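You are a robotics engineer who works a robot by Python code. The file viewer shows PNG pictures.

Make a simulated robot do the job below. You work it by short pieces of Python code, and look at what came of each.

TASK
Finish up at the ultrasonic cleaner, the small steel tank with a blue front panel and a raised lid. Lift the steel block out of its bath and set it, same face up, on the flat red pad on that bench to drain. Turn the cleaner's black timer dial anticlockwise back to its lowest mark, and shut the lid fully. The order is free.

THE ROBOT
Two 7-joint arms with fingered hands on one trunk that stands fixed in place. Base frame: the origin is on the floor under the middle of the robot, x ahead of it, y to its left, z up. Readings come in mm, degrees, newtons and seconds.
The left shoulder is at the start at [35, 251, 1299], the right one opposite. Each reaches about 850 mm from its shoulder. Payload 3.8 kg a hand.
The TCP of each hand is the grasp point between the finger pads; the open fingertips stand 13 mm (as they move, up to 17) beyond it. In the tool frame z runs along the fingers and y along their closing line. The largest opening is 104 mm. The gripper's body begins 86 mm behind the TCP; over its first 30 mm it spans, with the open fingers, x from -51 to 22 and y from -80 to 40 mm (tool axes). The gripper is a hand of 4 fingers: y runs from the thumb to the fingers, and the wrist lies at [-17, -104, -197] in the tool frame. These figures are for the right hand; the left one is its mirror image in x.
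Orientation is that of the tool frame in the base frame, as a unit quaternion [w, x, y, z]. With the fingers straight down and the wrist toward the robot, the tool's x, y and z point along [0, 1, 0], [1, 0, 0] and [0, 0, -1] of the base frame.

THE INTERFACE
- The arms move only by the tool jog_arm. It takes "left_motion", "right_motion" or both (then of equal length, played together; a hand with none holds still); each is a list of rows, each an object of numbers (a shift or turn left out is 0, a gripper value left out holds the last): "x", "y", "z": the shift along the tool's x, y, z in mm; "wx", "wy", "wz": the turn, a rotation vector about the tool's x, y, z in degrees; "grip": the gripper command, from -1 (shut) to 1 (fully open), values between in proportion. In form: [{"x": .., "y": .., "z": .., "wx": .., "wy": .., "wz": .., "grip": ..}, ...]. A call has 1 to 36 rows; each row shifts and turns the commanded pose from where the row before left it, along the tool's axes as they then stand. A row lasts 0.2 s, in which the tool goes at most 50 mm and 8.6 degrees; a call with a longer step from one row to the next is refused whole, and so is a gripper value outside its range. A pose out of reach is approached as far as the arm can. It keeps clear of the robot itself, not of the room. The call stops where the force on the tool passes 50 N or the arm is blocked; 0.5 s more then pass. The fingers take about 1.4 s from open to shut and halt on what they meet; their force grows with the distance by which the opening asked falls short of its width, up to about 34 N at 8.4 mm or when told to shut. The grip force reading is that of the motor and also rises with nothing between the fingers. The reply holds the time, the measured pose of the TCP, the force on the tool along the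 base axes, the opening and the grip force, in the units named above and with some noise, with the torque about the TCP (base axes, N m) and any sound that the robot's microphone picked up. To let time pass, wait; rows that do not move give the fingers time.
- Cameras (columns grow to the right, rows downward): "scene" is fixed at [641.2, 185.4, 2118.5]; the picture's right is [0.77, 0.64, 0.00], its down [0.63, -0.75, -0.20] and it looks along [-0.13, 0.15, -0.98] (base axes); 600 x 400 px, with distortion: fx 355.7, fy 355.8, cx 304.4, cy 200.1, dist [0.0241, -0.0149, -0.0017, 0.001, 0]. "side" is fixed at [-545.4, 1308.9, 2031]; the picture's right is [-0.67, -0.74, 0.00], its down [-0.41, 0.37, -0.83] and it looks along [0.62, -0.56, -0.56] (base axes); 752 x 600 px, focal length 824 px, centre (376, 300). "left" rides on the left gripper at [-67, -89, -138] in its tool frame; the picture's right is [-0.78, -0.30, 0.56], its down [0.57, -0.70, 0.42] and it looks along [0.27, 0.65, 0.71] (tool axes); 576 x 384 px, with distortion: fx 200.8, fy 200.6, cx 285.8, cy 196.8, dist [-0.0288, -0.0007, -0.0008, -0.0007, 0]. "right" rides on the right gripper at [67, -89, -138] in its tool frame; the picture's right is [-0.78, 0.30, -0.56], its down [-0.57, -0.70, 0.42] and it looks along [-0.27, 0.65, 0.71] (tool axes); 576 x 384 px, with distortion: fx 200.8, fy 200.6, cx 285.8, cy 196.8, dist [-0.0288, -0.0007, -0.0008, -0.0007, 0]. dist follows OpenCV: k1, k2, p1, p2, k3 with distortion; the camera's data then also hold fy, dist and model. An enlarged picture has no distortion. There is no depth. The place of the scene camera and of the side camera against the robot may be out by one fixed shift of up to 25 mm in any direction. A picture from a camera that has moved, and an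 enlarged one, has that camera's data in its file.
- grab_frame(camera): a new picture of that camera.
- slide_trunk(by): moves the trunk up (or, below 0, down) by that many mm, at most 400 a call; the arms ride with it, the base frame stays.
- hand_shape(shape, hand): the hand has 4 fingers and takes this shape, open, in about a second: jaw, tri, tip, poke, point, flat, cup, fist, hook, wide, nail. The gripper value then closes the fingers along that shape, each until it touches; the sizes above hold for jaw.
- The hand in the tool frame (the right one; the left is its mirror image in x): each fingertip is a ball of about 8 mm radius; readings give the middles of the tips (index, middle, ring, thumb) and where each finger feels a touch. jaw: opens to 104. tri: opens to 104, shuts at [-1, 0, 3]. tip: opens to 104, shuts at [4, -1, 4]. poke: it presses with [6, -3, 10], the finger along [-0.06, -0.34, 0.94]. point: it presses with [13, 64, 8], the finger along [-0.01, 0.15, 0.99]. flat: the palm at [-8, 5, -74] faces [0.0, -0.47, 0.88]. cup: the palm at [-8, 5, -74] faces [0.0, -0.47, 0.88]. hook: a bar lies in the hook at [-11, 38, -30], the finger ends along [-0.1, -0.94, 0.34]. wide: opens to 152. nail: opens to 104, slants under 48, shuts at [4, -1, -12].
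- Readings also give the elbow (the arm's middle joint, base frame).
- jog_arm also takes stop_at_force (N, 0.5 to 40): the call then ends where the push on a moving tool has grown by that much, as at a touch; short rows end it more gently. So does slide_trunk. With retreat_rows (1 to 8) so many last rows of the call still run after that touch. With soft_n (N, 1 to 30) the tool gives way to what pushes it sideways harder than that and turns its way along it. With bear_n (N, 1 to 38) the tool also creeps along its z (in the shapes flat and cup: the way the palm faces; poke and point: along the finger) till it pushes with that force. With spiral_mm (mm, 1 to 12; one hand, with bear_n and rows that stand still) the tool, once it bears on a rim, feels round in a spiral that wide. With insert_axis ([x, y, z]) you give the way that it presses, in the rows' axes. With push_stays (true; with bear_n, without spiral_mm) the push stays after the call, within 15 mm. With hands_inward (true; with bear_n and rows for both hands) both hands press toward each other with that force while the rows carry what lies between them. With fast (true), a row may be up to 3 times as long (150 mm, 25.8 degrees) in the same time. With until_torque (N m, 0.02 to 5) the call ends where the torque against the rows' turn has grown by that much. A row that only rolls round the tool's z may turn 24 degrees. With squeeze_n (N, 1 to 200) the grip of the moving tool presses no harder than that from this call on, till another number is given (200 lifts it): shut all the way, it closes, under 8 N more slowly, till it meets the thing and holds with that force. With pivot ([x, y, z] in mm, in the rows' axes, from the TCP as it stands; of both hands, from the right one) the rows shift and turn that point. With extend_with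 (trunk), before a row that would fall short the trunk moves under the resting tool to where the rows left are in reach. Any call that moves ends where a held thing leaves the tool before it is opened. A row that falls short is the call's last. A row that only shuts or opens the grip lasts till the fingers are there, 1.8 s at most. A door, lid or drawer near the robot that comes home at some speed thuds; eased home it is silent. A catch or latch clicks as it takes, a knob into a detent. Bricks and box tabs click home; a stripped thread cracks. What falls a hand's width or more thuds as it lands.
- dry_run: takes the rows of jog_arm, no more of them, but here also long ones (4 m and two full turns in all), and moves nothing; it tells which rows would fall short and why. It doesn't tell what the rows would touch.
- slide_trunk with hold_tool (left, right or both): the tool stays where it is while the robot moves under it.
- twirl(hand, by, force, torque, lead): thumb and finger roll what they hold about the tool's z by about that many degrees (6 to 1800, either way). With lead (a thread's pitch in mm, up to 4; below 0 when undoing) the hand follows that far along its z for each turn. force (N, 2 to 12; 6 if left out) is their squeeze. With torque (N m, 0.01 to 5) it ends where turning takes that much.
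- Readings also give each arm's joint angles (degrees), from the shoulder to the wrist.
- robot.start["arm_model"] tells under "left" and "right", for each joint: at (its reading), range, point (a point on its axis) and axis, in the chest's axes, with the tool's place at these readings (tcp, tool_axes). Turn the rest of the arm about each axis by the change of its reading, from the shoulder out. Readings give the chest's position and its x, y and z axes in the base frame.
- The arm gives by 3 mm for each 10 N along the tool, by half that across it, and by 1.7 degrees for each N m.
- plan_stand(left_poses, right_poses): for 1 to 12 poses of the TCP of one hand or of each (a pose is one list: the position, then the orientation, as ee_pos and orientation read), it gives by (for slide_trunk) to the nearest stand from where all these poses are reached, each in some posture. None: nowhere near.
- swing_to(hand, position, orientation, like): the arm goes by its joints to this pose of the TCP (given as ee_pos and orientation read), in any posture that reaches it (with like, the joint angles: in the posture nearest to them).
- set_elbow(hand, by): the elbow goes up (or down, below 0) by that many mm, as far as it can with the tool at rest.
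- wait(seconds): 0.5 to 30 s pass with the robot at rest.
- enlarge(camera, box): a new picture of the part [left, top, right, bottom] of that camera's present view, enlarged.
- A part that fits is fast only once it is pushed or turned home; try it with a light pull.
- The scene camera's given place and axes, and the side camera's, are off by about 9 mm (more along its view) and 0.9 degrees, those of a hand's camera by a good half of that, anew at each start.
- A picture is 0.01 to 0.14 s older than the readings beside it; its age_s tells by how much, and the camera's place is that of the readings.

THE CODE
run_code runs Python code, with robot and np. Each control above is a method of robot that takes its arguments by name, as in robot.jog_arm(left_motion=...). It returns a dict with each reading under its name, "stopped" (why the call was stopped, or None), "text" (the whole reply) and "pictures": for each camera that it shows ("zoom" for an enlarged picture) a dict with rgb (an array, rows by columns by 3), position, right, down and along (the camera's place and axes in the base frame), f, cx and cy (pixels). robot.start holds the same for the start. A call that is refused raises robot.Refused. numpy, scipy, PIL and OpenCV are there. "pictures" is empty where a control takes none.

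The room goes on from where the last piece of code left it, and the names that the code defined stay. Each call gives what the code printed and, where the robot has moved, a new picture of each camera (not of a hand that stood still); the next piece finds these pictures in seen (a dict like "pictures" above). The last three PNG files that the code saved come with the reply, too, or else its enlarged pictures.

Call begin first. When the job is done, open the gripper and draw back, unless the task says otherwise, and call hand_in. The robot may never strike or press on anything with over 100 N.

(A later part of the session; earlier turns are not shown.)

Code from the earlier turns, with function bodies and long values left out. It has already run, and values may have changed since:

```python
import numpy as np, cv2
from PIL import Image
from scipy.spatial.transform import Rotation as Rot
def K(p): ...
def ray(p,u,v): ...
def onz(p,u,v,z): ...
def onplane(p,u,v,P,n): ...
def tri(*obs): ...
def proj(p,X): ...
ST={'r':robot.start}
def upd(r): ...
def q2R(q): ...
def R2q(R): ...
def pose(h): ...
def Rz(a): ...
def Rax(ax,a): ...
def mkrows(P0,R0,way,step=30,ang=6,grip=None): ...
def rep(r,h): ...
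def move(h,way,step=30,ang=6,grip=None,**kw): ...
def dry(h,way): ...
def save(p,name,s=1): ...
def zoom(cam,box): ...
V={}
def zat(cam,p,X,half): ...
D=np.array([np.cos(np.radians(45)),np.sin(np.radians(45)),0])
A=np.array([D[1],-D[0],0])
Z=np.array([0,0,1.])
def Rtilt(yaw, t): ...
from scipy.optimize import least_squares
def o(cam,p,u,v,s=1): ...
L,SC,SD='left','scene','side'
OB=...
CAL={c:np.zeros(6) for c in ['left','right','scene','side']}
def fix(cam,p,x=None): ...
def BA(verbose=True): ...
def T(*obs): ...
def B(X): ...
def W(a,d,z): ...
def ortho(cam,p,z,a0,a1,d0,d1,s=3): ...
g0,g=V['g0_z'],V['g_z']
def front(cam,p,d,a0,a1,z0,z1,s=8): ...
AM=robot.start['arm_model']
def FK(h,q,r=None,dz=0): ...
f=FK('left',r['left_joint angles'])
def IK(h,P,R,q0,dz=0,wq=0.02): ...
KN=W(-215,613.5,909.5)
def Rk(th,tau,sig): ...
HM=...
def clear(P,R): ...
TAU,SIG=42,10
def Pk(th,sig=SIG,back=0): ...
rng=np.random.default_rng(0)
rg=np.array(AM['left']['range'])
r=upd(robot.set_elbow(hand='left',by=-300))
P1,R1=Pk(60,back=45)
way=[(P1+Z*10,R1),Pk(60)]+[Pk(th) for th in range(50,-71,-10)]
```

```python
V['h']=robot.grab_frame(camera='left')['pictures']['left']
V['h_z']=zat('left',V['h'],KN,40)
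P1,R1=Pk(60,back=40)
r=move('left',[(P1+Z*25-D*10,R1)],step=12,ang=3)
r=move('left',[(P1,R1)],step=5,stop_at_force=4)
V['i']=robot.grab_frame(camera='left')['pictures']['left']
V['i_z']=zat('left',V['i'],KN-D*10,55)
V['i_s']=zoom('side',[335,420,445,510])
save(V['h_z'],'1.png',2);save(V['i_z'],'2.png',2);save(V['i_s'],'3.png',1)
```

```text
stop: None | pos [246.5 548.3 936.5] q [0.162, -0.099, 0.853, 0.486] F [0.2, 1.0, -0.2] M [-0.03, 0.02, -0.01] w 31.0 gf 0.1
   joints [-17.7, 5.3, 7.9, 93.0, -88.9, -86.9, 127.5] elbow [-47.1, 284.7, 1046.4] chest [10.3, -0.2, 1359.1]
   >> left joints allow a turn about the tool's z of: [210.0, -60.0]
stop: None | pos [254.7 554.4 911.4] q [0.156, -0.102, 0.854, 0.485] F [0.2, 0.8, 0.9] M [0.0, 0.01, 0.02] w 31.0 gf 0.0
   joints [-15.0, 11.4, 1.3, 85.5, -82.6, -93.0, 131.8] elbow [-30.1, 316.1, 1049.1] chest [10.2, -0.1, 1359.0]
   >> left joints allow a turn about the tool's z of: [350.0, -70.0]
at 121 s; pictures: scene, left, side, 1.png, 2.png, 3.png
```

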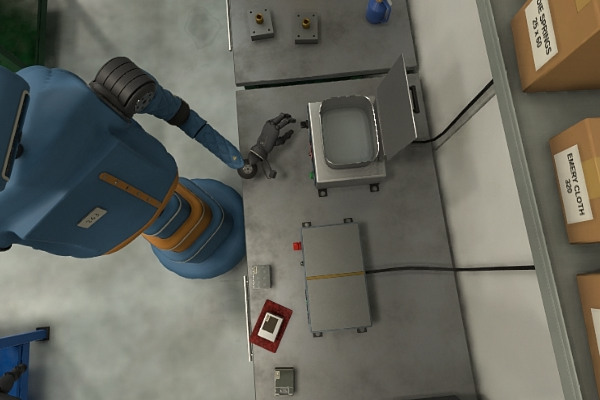

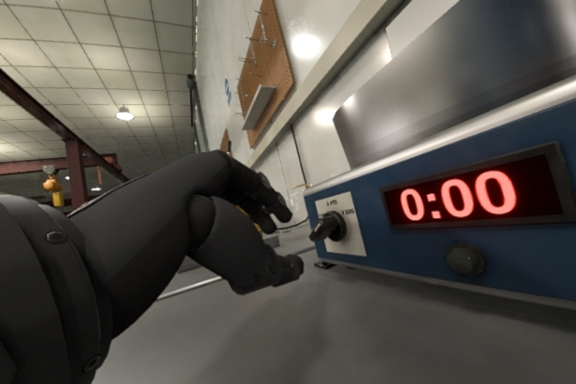

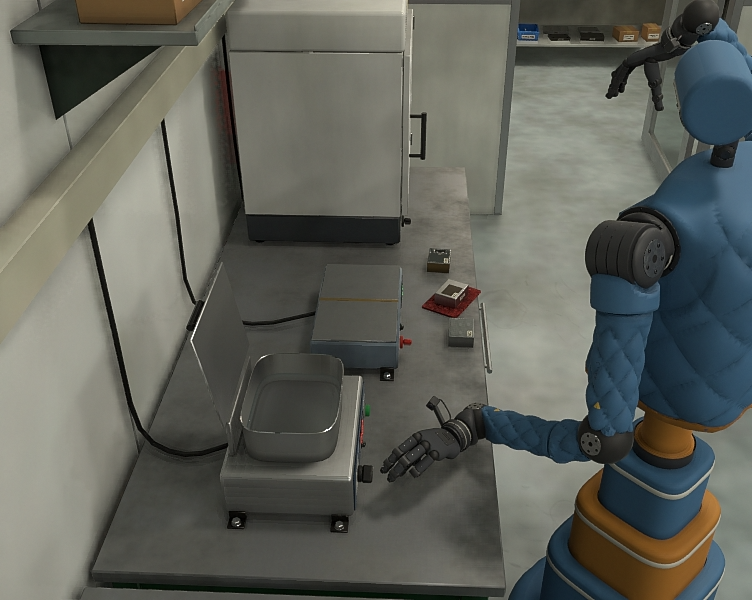

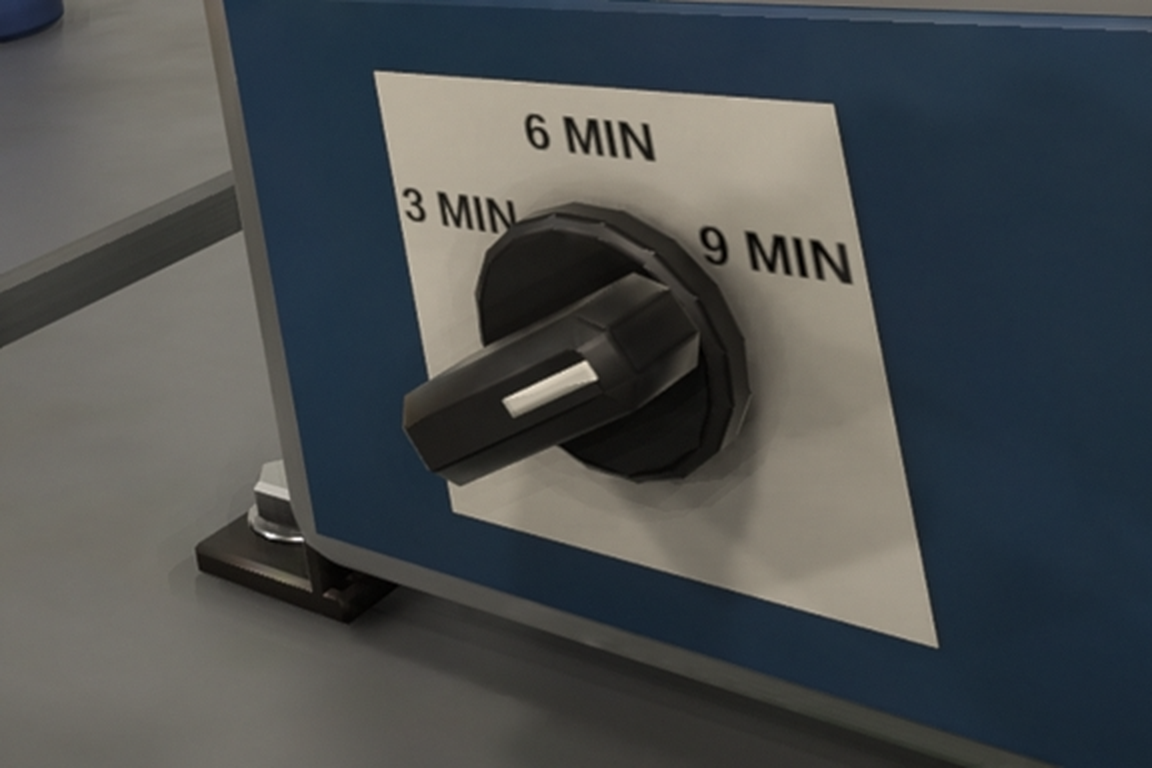

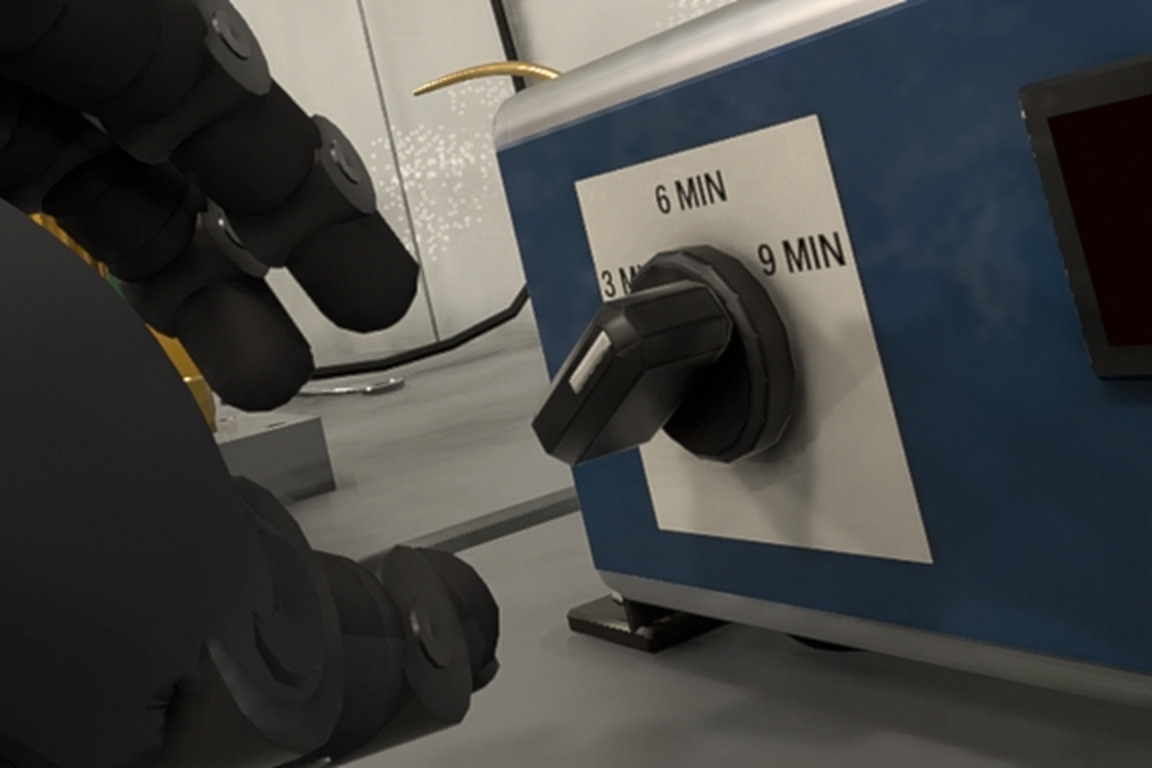

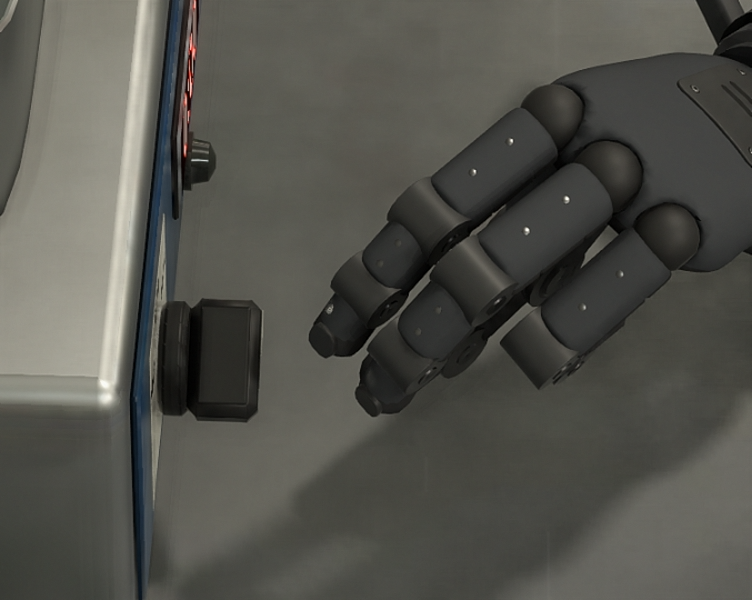

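```python
h,i_=V['h_z'],V['i_z']
OB['lab_tl']+=[o(L,h,374,70,2),o(L,i_,574,181,2)]
OB['lab_tr']+=[o(L,h,834,104,2),o(L,i_,817,114,2)]
OB['lab_br']+=[o(L,h,939,648,2),o(L,i_,933,563,2)]
OB['lab_bl']=[o(L,g,471,640,2),o(L,h,453,512,2),o(L,i_,659,529,2)]
OB['mark_out']=OB['mark_out'][:2]+[o(L,h,592,370,2),o(L,i_,606,336,2)]
OB['mark_in']+=[o(L,h,508,409,2),o(L,i_,573,388,2)]
OB.pop('pan_tl')
PT=BA(False);print(np.round(CAL['left'],2).tolist())
for n in ['lab_tl','lab_tr','lab_br','lab_bl','mark_out','mark_in','pad1','P1','lidn','lidf']: print(n,B(PT[n]),[round(float(np.linalg.norm(proj(fix(c,p),PT[n])[0]-[u,v])),1) for c,p,u,v in OB[n]])
ctr=np.mean([PT[n] for n in ['lab_tl','lab_tr','lab_br','lab_bl']],0);print(B(ctr))
P,R=pose('left');tips=P+np.array(ST['r']['left_fingertips'])@R.T
print([B(t) for t in tips])
print('pred tips in i_z',proj(fix(L,i_),tips)*2,'side',proj(fix(SD,V['i_s']),tips))
print('knob axis at d=606 in side',proj(fix(SD,V['i_s']),[ctr-D*27,ctr-D*8]))
```

```text
[1.42, -0.76, 0.19, 0.39, 0.24, 0.38]
lab_tl [-245.8  633.1  939.3] [1.1, 2.0, 1.3, 4.6]
lab_tr [-187.1  633.4  939.2] [1.3, 2.3, 1.5, 5.2]
lab_br [-187.   633.2  880.4] [1.2, 1.5, 1.4, 4.3]
lab_bl [-246.1  634.4  879.7] [1.7, 3.1, 1.2]
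mark_out [-203.9  604.7  917. ] [0.8, 1.6, 2.1, 4.9]
mark_in [-215.2  604.4  910.7] [2.3, 2.4, 0.5, 6.5]
pad1 [385.9 431.4 857.1] [1.7, 4.2, 0.7, 1.7, 0.3]
P1 [-104.8  762.1  993.1] [1.0, 1.9, 0.5, 0.3, 1.2]
lidn [-252.8  897.2 1237.1] [0.7, 0.2, 1.9, 1.2]
lidf [  -6.8  898.7 1236.6] [0.4, 0.3, 0.5, 0.5]
[-216.5  633.5  909.6]
[array([-221.9,  584. ,  931.7]), array([-234. ,  571. ,  923.7]), array([-201. ,  512. ,  920.7]), array([-199.2,  570.6,  890.9])]
pred tips in i_z [[ 373.6  271. ]
 [ 269.5  353.9]
 [-155.   511.7]
 [ 430.8  623.6]] side [[340.  327.1]
 [385.2 381.4]
 [600.2 310.6]
 [389.9 374.4]]
knob axis at d=606 in side [[259.6 366.9]
 [191.7 364.4]]
at 121 s; pictures: none, as the robot has not moved
```

```python
KN=W(-216.3,611,910)
def Pk(th,tau,sig,back=0,pp=1):
    R=Rk(th,tau,sig);p=np.sin(np.radians(th))*A+np.cos(np.radians(th))*Z
    return KN+p*pp-R@np.array([1,0,3.5])-D*back,R
print([clear(*Pk(th,31,15)) for th in (60,30,0,-30,-60)])
r=upd(robot.jog_arm(left_motion=[{'grip':22/52-1}]))
r=move('left',[Pk(60,31,15,back=25)],step=5,ang=2,stop_at_force=4)
if not r['stopped']:
    r=move('left',[Pk(60,31,15,back=0)],step=1.5,ang=2,stop_at_force=3)
def tipsB():
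    P,R=pose('left');return [B(t) for t in P+np.array(ST['r']['left_fingertips'])@R.T]
print(tipsB())
def look():
    p=robot.grab_frame(camera='left')['pictures']['left']
    z1=zat('left',p,KN,50);z2=zoom('side',[340,440,430,510])
    g=lambda im:np.clip(255*(np.array(im)/255.)**0.7,0,255).astype(np.uint8)
    Image.fromarray(np.hstack([cv2.resize(g(z1['rgb']),(900,600),interpolation=cv2.INTER_CUBIC),g(z2['rgb'])])).save('1.png')
    return z1,z2
look();
```

```text
[((21, 'wr'), (8, 'idip')), ((46, 'th'), (8, 'idip')), ((35, 'rpip'), (8, 'idip')), ((22, 'rpip'), (8, 'idip')), ((9, 'rk'), (8, 'idip'))]
stop: None | pos [259.3 565.1 911.7] q [0.234, -0.031, 0.859, 0.455] F [-0.7, -0.4, -0.1] M [0.01, -0.01, 0.01] w 20.6 gf 0.1
   joints [-21.5, 16.2, 0.1, 89.4, -81.3, -84.3, 139.6] elbow [-63.6, 339.4, 1064.2] chest [10.1, 0.0, 1359.0]
   >> left joints allow a turn about the tool's z of: [190.0, -80.0]
stop: None | pos [280.7 580.8 914.6] q [0.237, -0.031, 0.856, 0.458] F [-0.8, -0.6, 0.1] M [0.0, 0.03, 0.02] w 20.6 gf 0.1
   joints [-18.0, 17.4, 0.8, 86.3, -80.5, -82.7, 139.4] elbow [-48.1, 346.9, 1060.3] chest [10.1, 0.0, 1359.0]
   >> left joints allow a turn about the tool's z of: [190.0, -90.0]
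[array([-218.9,  620.7,  931. ]), array([-232.3,  611.1,  922.1]), array([-214. ,  547.6,  921.3]), array([-201.5,  606.8,  897.8])]
at 128 s; pictures: scene, left, side, 1.png
```

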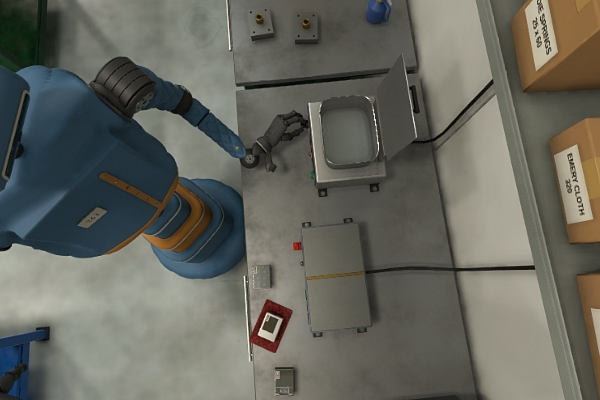

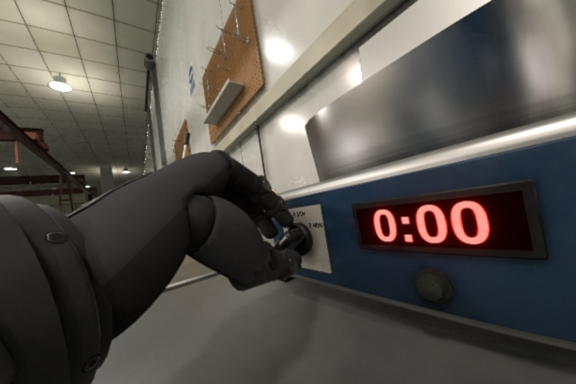

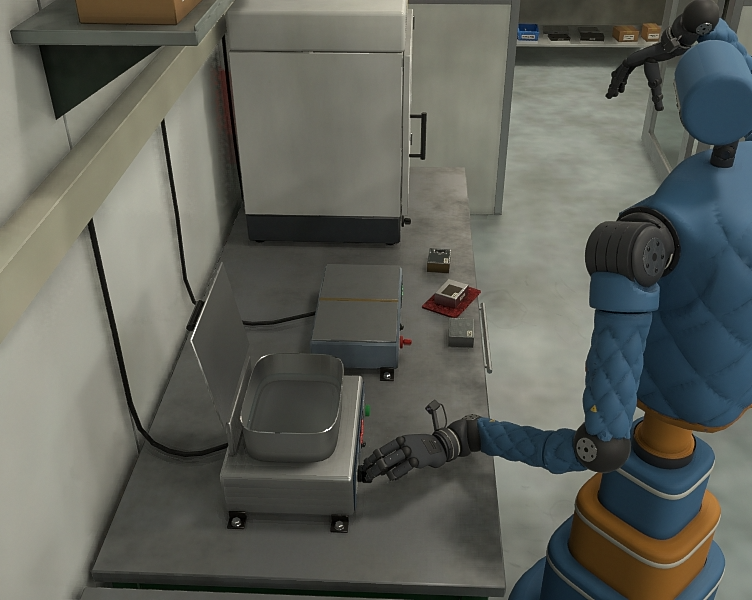

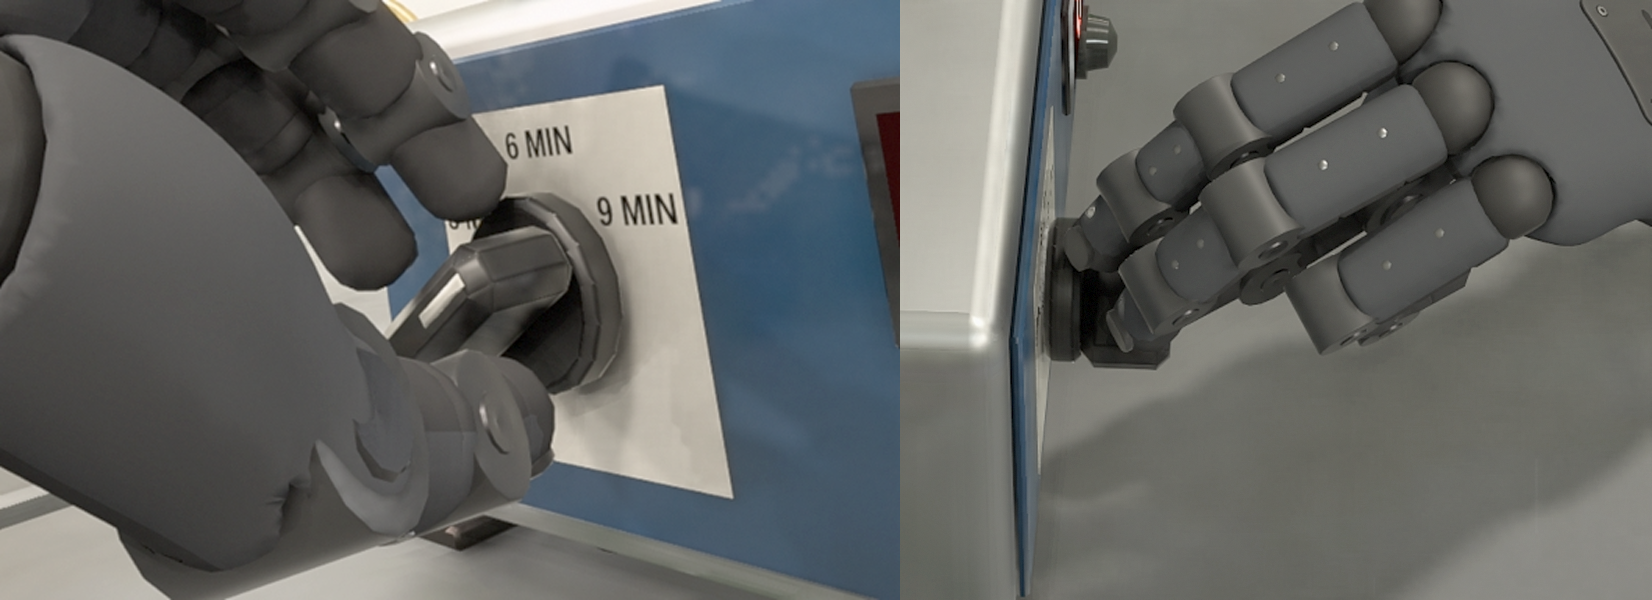

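```python
Pt,Rt=Pk(60,31,15);P,R=pose('left');print(B(Pt),B(P))
d=R.T@(Pt-P)*0.7
r=upd(robot.jog_arm(left_motion=[dict(x=float(d[0]),y=float(d[1]),z=float(d[2])),{},{}]));rep(r,'left')
r=upd(robot.jog_arm(left_motion=[{'grip':14/52-1},{'grip':-1},{},{},{}],squeeze_n=16));rep(r,'left')
print(tipsB());look();
```

```text
[-213.6  608.6  912.6] [-212.2  609.2  914.6]
stop: None | pos [279.3 580.5 913.7] q [0.237, -0.031, 0.856, 0.458] F [0.6, -0.5, 0.4] M [0.04, 0.0, 0.01] w 20.6 gf 0.2
   joints [-18.0, 17.4, 0.8, 86.0, -80.6, -82.7, 139.7] elbow [-46.1, 350.1, 1061.5] chest [10.1, 0.0, 1359.0]
   >> left_touch: [[-10.7, 16.2, 9.2], -, -, -]
   >> left joints allow a turn about the tool's z of: [190.0, -90.0]
stop: None | pos [278.9 580.2 913.7] q [0.235, -0.032, 0.856, 0.459] F [-1.2, -0.9, 0.2] M [0.16, -0.14, 0.1] w 14.2 gf 15.7
   joints [-17.9, 17.2, 0.8, 85.8, -80.7, -83.0, 139.5] elbow [-46.5, 343.5, 1059.7] chest [10.1, -0.2, 1359.0]
   >> left_touch: [[-8.0, 17.1, 12.6], [10.3, 4.9, 3.3], -, [-0.2, -6.3, -0.1]]
   >> left joints allow a turn about the tool's z of: [190.0, -90.0]
[array([-217.8,  619.6,  929.2]), array([-227.9,  605.7,  915.4]), array([-213. ,  537.7,  927. ]), array([-206.5,  606.2,  902.9])]
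at 130 s; pictures: scene, left, side, 1.png
```

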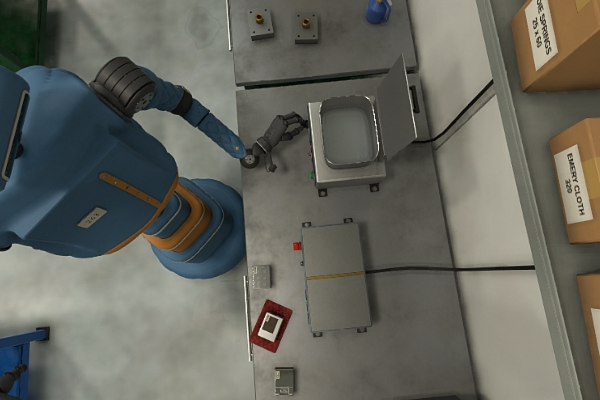

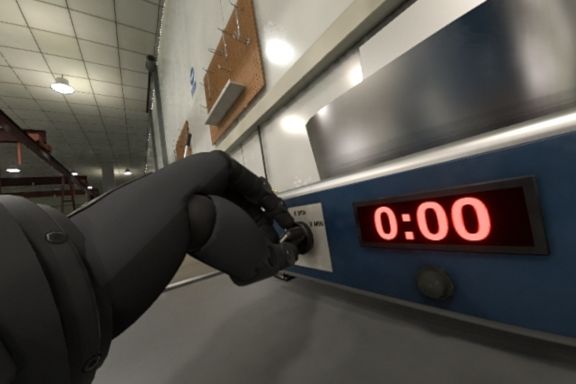

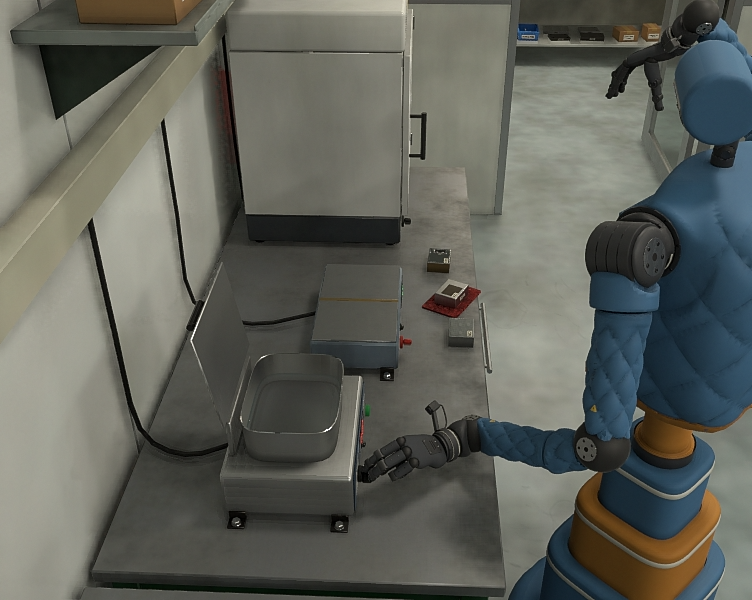

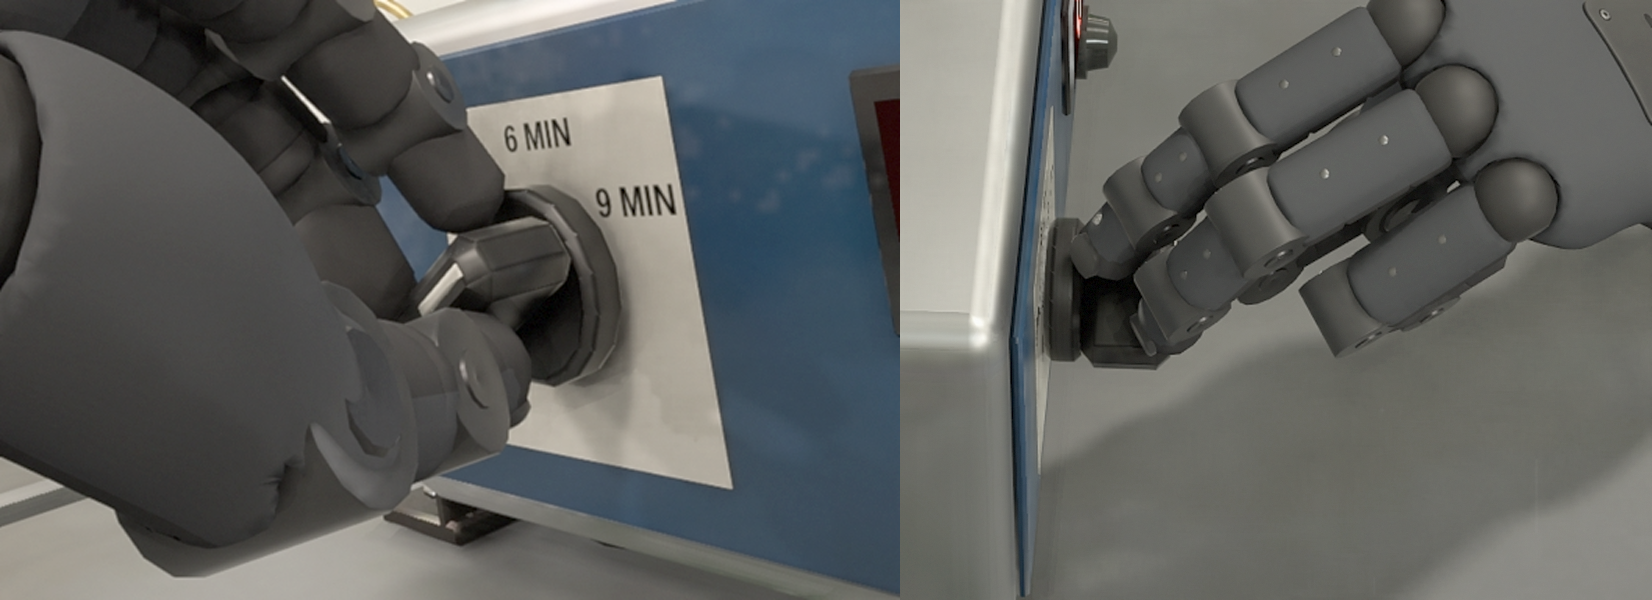

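```python
def turn(deg,stepd=3,**kw):
    P,R=pose('left');k=R.T@D;piv=R.T@(KN+D*np.dot(P-KN,D)-P)
    n=int(np.ceil(abs(deg)/stepd));w=k*deg/n
    rows=[dict(wx=float(w[0]),wy=float(w[1]),wz=float(w[2])) for _ in range(n)]+[{},{}]
    r=upd(robot.jog_arm(left_motion=rows,pivot=[float(x) for x in piv],**kw));rep(r,'left')
    P,R=pose('left');y=R[:,1];p=np.cross(R[:,1],D)
    print('torque about D',np.dot(r['left_moment'],D),'TCP',B(P),'tips',tipsB())
    return r
r=turn(-28,until_torque=0.6)
z1,z2=look()
```

```text
stop: None | pos [277.9 582.  913.8] q [0.37, -0.15, 0.869, 0.293] F [-0.3, -2.7, -0.2] M [0.09, -0.03, 0.14] w 14.0 gf 16.2
   joints [-23.4, 15.8, 7.9, 98.9, -63.6, -73.5, 149.4] elbow [-74.5, 340.6, 1066.6] chest [9.9, 0.1, 1360.3]
   >> left_touch: [[-9.0, 16.6, 12.4], [10.2, 3.6, 2.4], -, [0.1, -8.9, 0.4]]
   >> left joints allow a turn about the tool's z of: [160.0, -230.0]
torque about D 0.042426406871192854 TCP [-215.   608.   913.8] tips [array([-226.5,  620.1,  925.3]), array([-228.9,  606.2,  908.3]), array([-222.4,  538.4,  926.4]), array([-204.2,  606.7,  907.3])]
at 133 s; pictures: scene, left, side, 1.png
```

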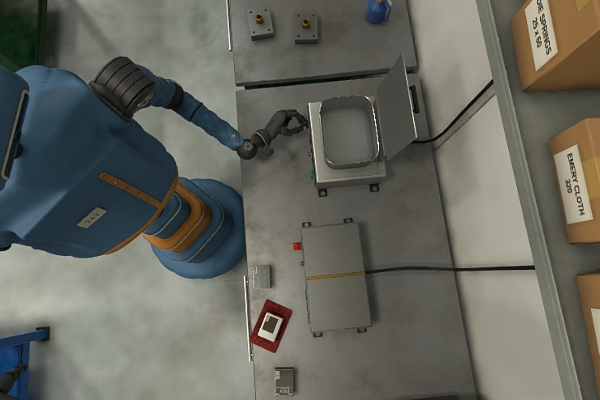

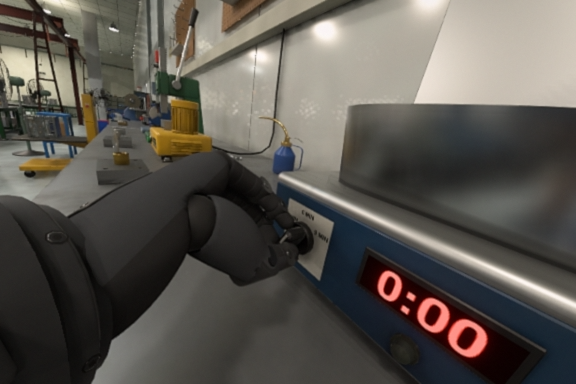

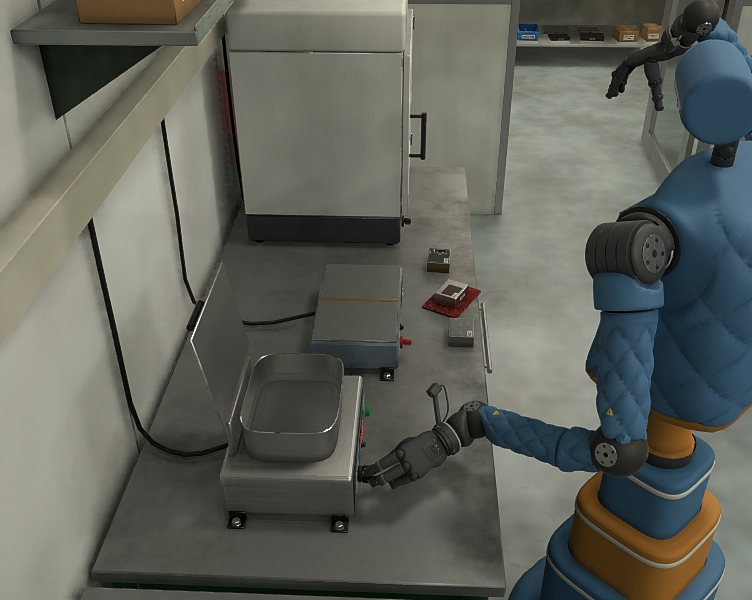

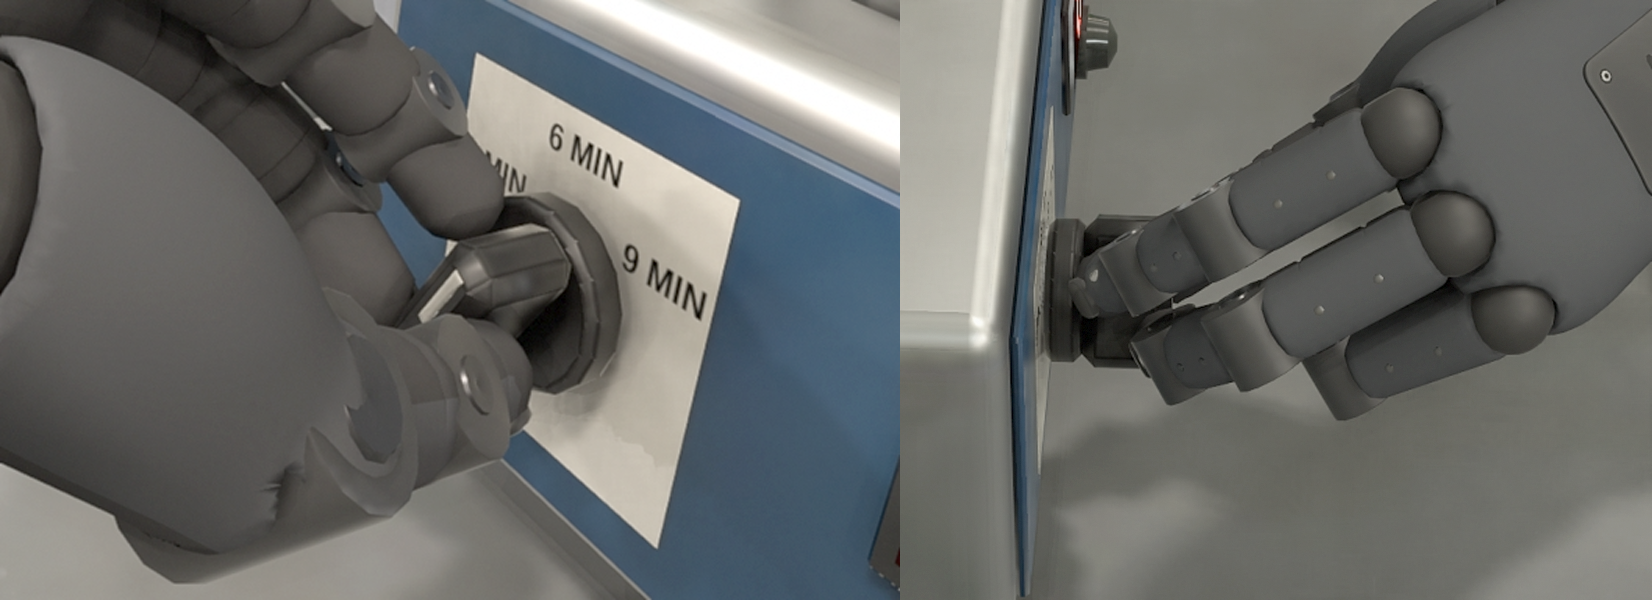

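```python
r=turn(-32,until_torque=0.6)
z1,z2=look()
```

```text
stop: None | pos [276.  583.2 913.9] q [0.492, -0.275, 0.822, 0.084] F [0.5, -3.9, -1.1] M [0.07, 0.02, 0.17] w 13.8 gf 16.2
   joints [-29.1, 12.2, 19.7, 108.8, -40.2, -57.6, 156.4] elbow [-105.0, 330.0, 1074.5] chest [9.4, -0.8, 1359.6]
   >> left_touch: [[-8.8, 16.4, 11.4], [10.6, 3.9, 3.2], -, [0.5, -8.4, 0.1]]
   >> left joints allow a turn about the tool's z of: [200.0, -150.0]
   >> heard: click
torque about D 0.06363961030678929 TCP [-217.2  607.5  913.9] tips [array([-232.1,  619.2,  915.9]), array([-226.1,  605.6,  901.9]), array([-229.9,  537.9,  921.3]), array([-204.6,  606.3,  914.1])]
at 135 s; pictures: scene, left, side, 1.png
```

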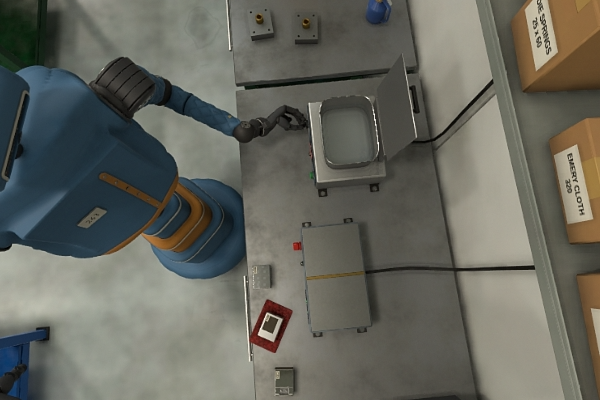

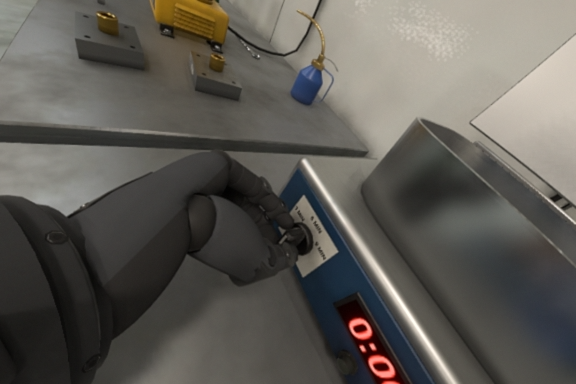

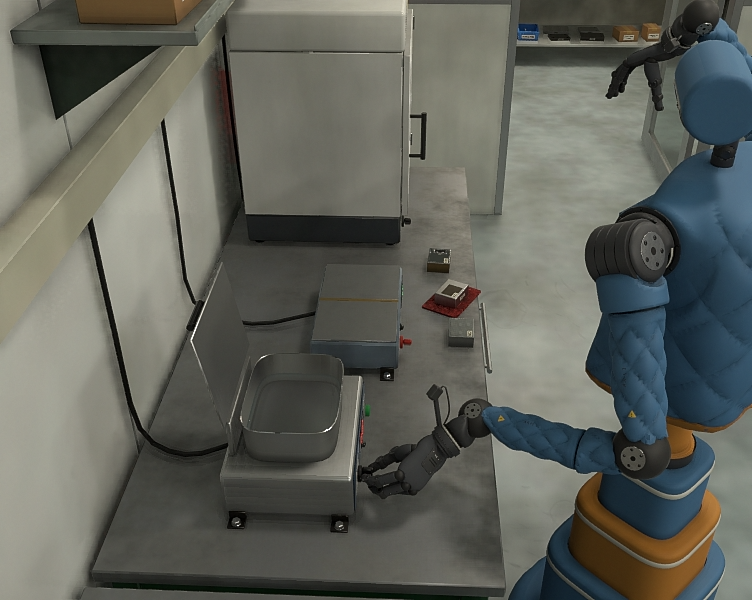

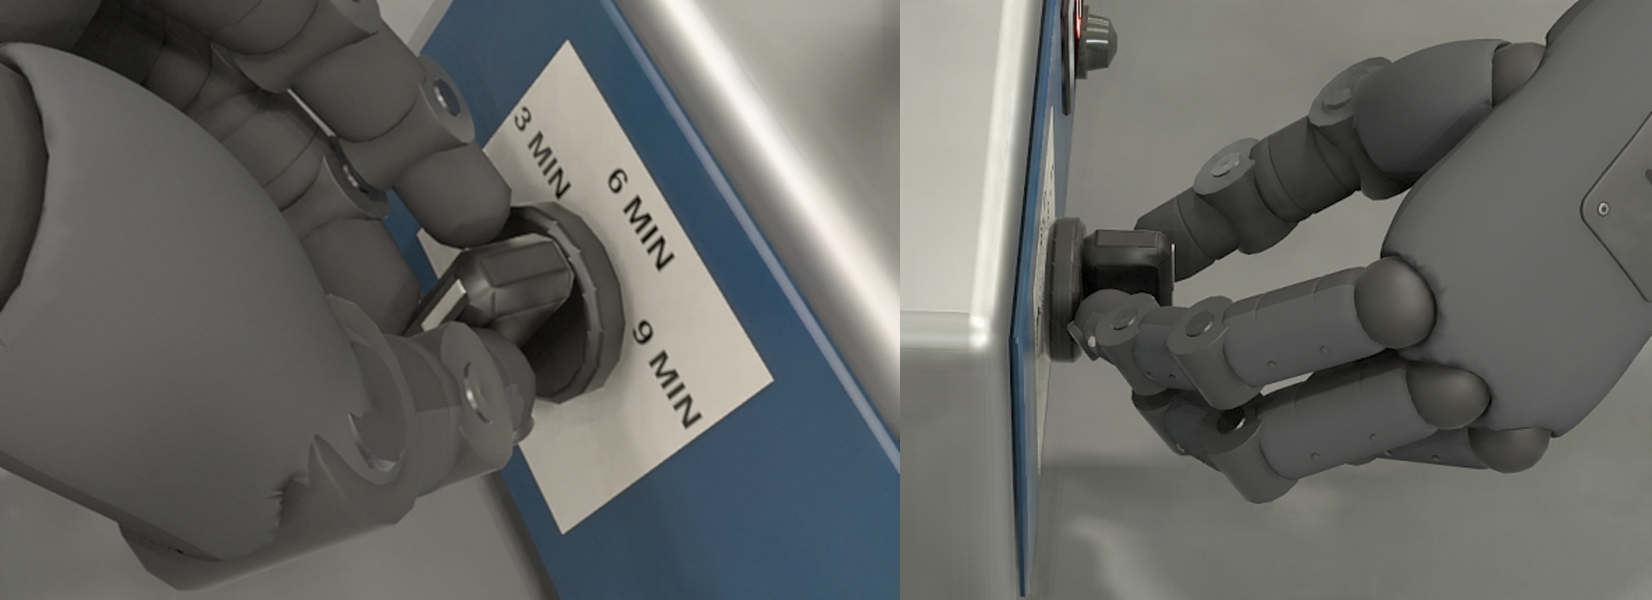

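```python
r=upd(robot.jog_arm(left_motion=[{'grip':24/52-1},{},{}]));rep(r,'left')
print([clear(*Pk(th,33,2)) for th in (0,-30,-60,-68)])
r=move('left',[Pk(0,33,2,back=4)],step=2,ang=2,stop_at_force=4)
r=move('left',[Pk(0,33,2,back=-0.5)],step=1.5,ang=2,stop_at_force=3)
Pt,Rt=Pk(0,33,2,back=-0.5);P,R=pose('left');print(B(Pt),B(P),tipsB())
P0,R0=pose('left')
dry('left',[Pk(th,33,2) for th in range(-10,-71,-10)])
look();
```

```text
stop: None | pos [276.9 584.2 913.8] q [0.492, -0.273, 0.823, 0.083] F [0.4, 0.9, -0.4] M [0.0, -0.02, 0.02] w 24.8 gf 0.1
   joints [-29.2, 12.4, 19.7, 108.9, -40.0, -57.4, 156.3] elbow [-106.2, 330.0, 1076.6] chest [9.2, -0.3, 1359.6]
   >> left joints allow a turn about the tool's z of: [200.0, -150.0]
[((39, 'rpip'), (13, 'idip')), ((30, 'rpip'), (13, 'idip')), ((19, 'mpip'), (13, 'idip')), ((15, 'mpip'), (13, 'idip'))]
stop: None | pos [274.1 579.9 915.2] q [0.449, -0.33, 0.813, 0.167] F [0.8, -0.2, -0.4] M [0.0, 0.02, 0.0] w 25.1 gf 0.1
   joints [-21.2, 7.6, 18.3, 106.3, -49.2, -70.3, 153.6] elbow [-67.4, 304.3, 1054.9] chest [9.5, -0.5, 1359.6]
   >> left joints allow a turn about the tool's z of: [320.0, -180.0]
stop: None | pos [277.4 585.4 912.5] q [0.447, -0.328, 0.814, 0.171] F [-0.7, -0.4, 0.4] M [0.04, 0.02, 0.0] w 25.1 gf 0.2
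   joints [-20.3, 8.0, 18.4, 104.8, -49.5, -70.1, 153.5] elbow [-64.0, 303.9, 1054.2] chest [9.5, -0.4, 1359.6]
   >> left joints allow a turn about the tool's z of: [280.0, -180.0]
[-216.4  609.1  913.7] [-217.8  610.1  912.5] [array([-236.7,  618.7,  917.5]), array([-236.9,  607.3,  902. ]), array([-212.6,  548.3,  917. ]), array([-196.5,  611.9,  911.2])]
7 every row is in reach
left fingertips at the last pose, as now bent (base frame): [[274.0, 599.0, 896.0], [276.0, 580.0, 890.0], [230.0, 543.0, 918.0], [283.0, 580.0, 931.0]]
at 140 s; pictures: scene, left, side, 1.png
```

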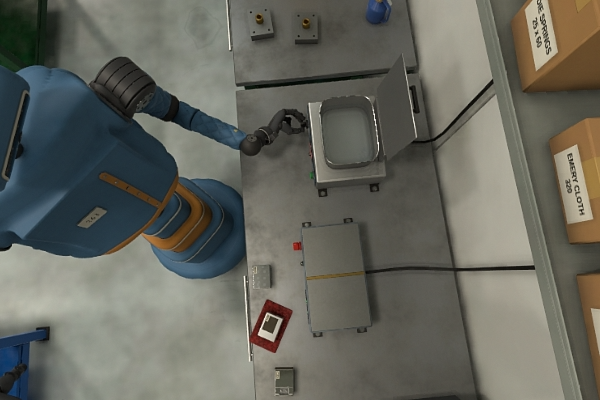

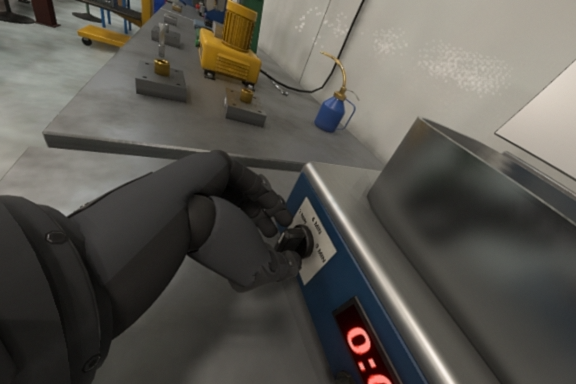

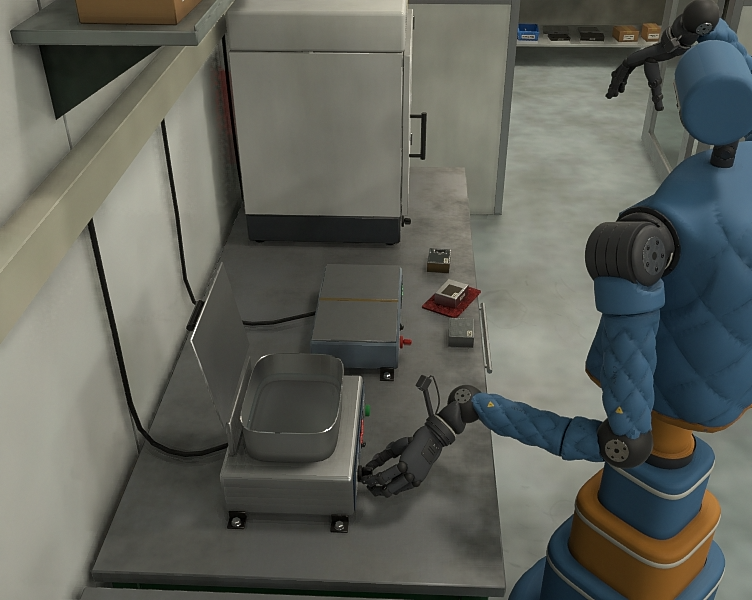

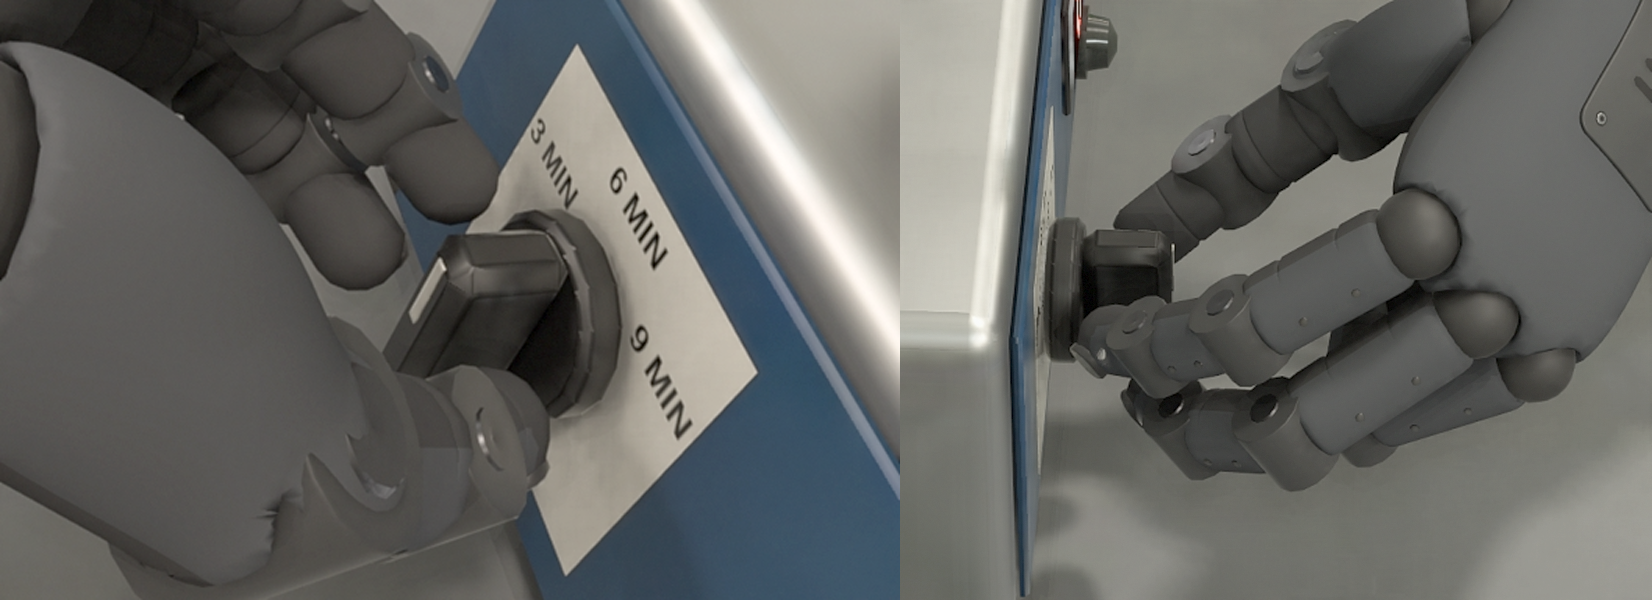

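```python
r=upd(robot.jog_arm(left_motion=[{'grip':14/52-1},{'grip':-1},{},{},{}],squeeze_n=16));rep(r,'left');print(tipsB())
r=turn(-45,until_torque=0.5)
look();
```

```text
stop: None | pos [277.7 584.3 913.1] q [0.448, -0.328, 0.813, 0.172] F [0.6, -3.7, 2.0] M [0.05, -0.04, 0.15] w 11.1 gf 16.1
   joints [-20.2, 7.8, 18.3, 105.0, -49.9, -70.4, 153.6] elbow [-61.0, 305.2, 1051.8] chest [9.5, -1.1, 1359.7]
   >> left_touch: [[-11.5, 14.2, 12.0], [9.5, 4.0, 2.7], -, [0.3, -5.8, 1.9]]
   >> left joints allow a turn about the tool's z of: [280.0, -180.0]
[array([-228.9,  617.1,  917.3]), array([-226.7,  604.8,  902.5]), array([-211.1,  539.7,  921.3]), array([-205. ,  610.6,  912.7])]
stop: None | pos [276.1 584.1 911.3] q [0.544, -0.471, 0.678, -0.154] F [0.9, -2.9, 0.5] M [-0.03, -0.02, 0.03] w 10.4 gf 16.1
   joints [-29.8, 10.0, 32.5, 112.5, -0.3, -52.0, 157.2] elbow [-114.0, 324.1, 1079.5] chest [9.1, -0.8, 1360.1]
   >> left_touch: [[-8.0, 5.7, 4.0], [9.9, 5.6, 3.1], -, [0.4, -6.1, 2.7]]
   >> left joints allow a turn about the tool's z of: [50.0, -120.0]
torque about D -0.035355339059327376 TCP [-217.8  608.3  911.3] tips [array([-229.4,  615. ,  906.6]), array([-217.2,  603.5,  896.8]), array([-224.1,  538. ,  919. ]), array([-209.2,  609.3,  919.4])]
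at 145 s; pictures: scene, left, side, 1.png
```

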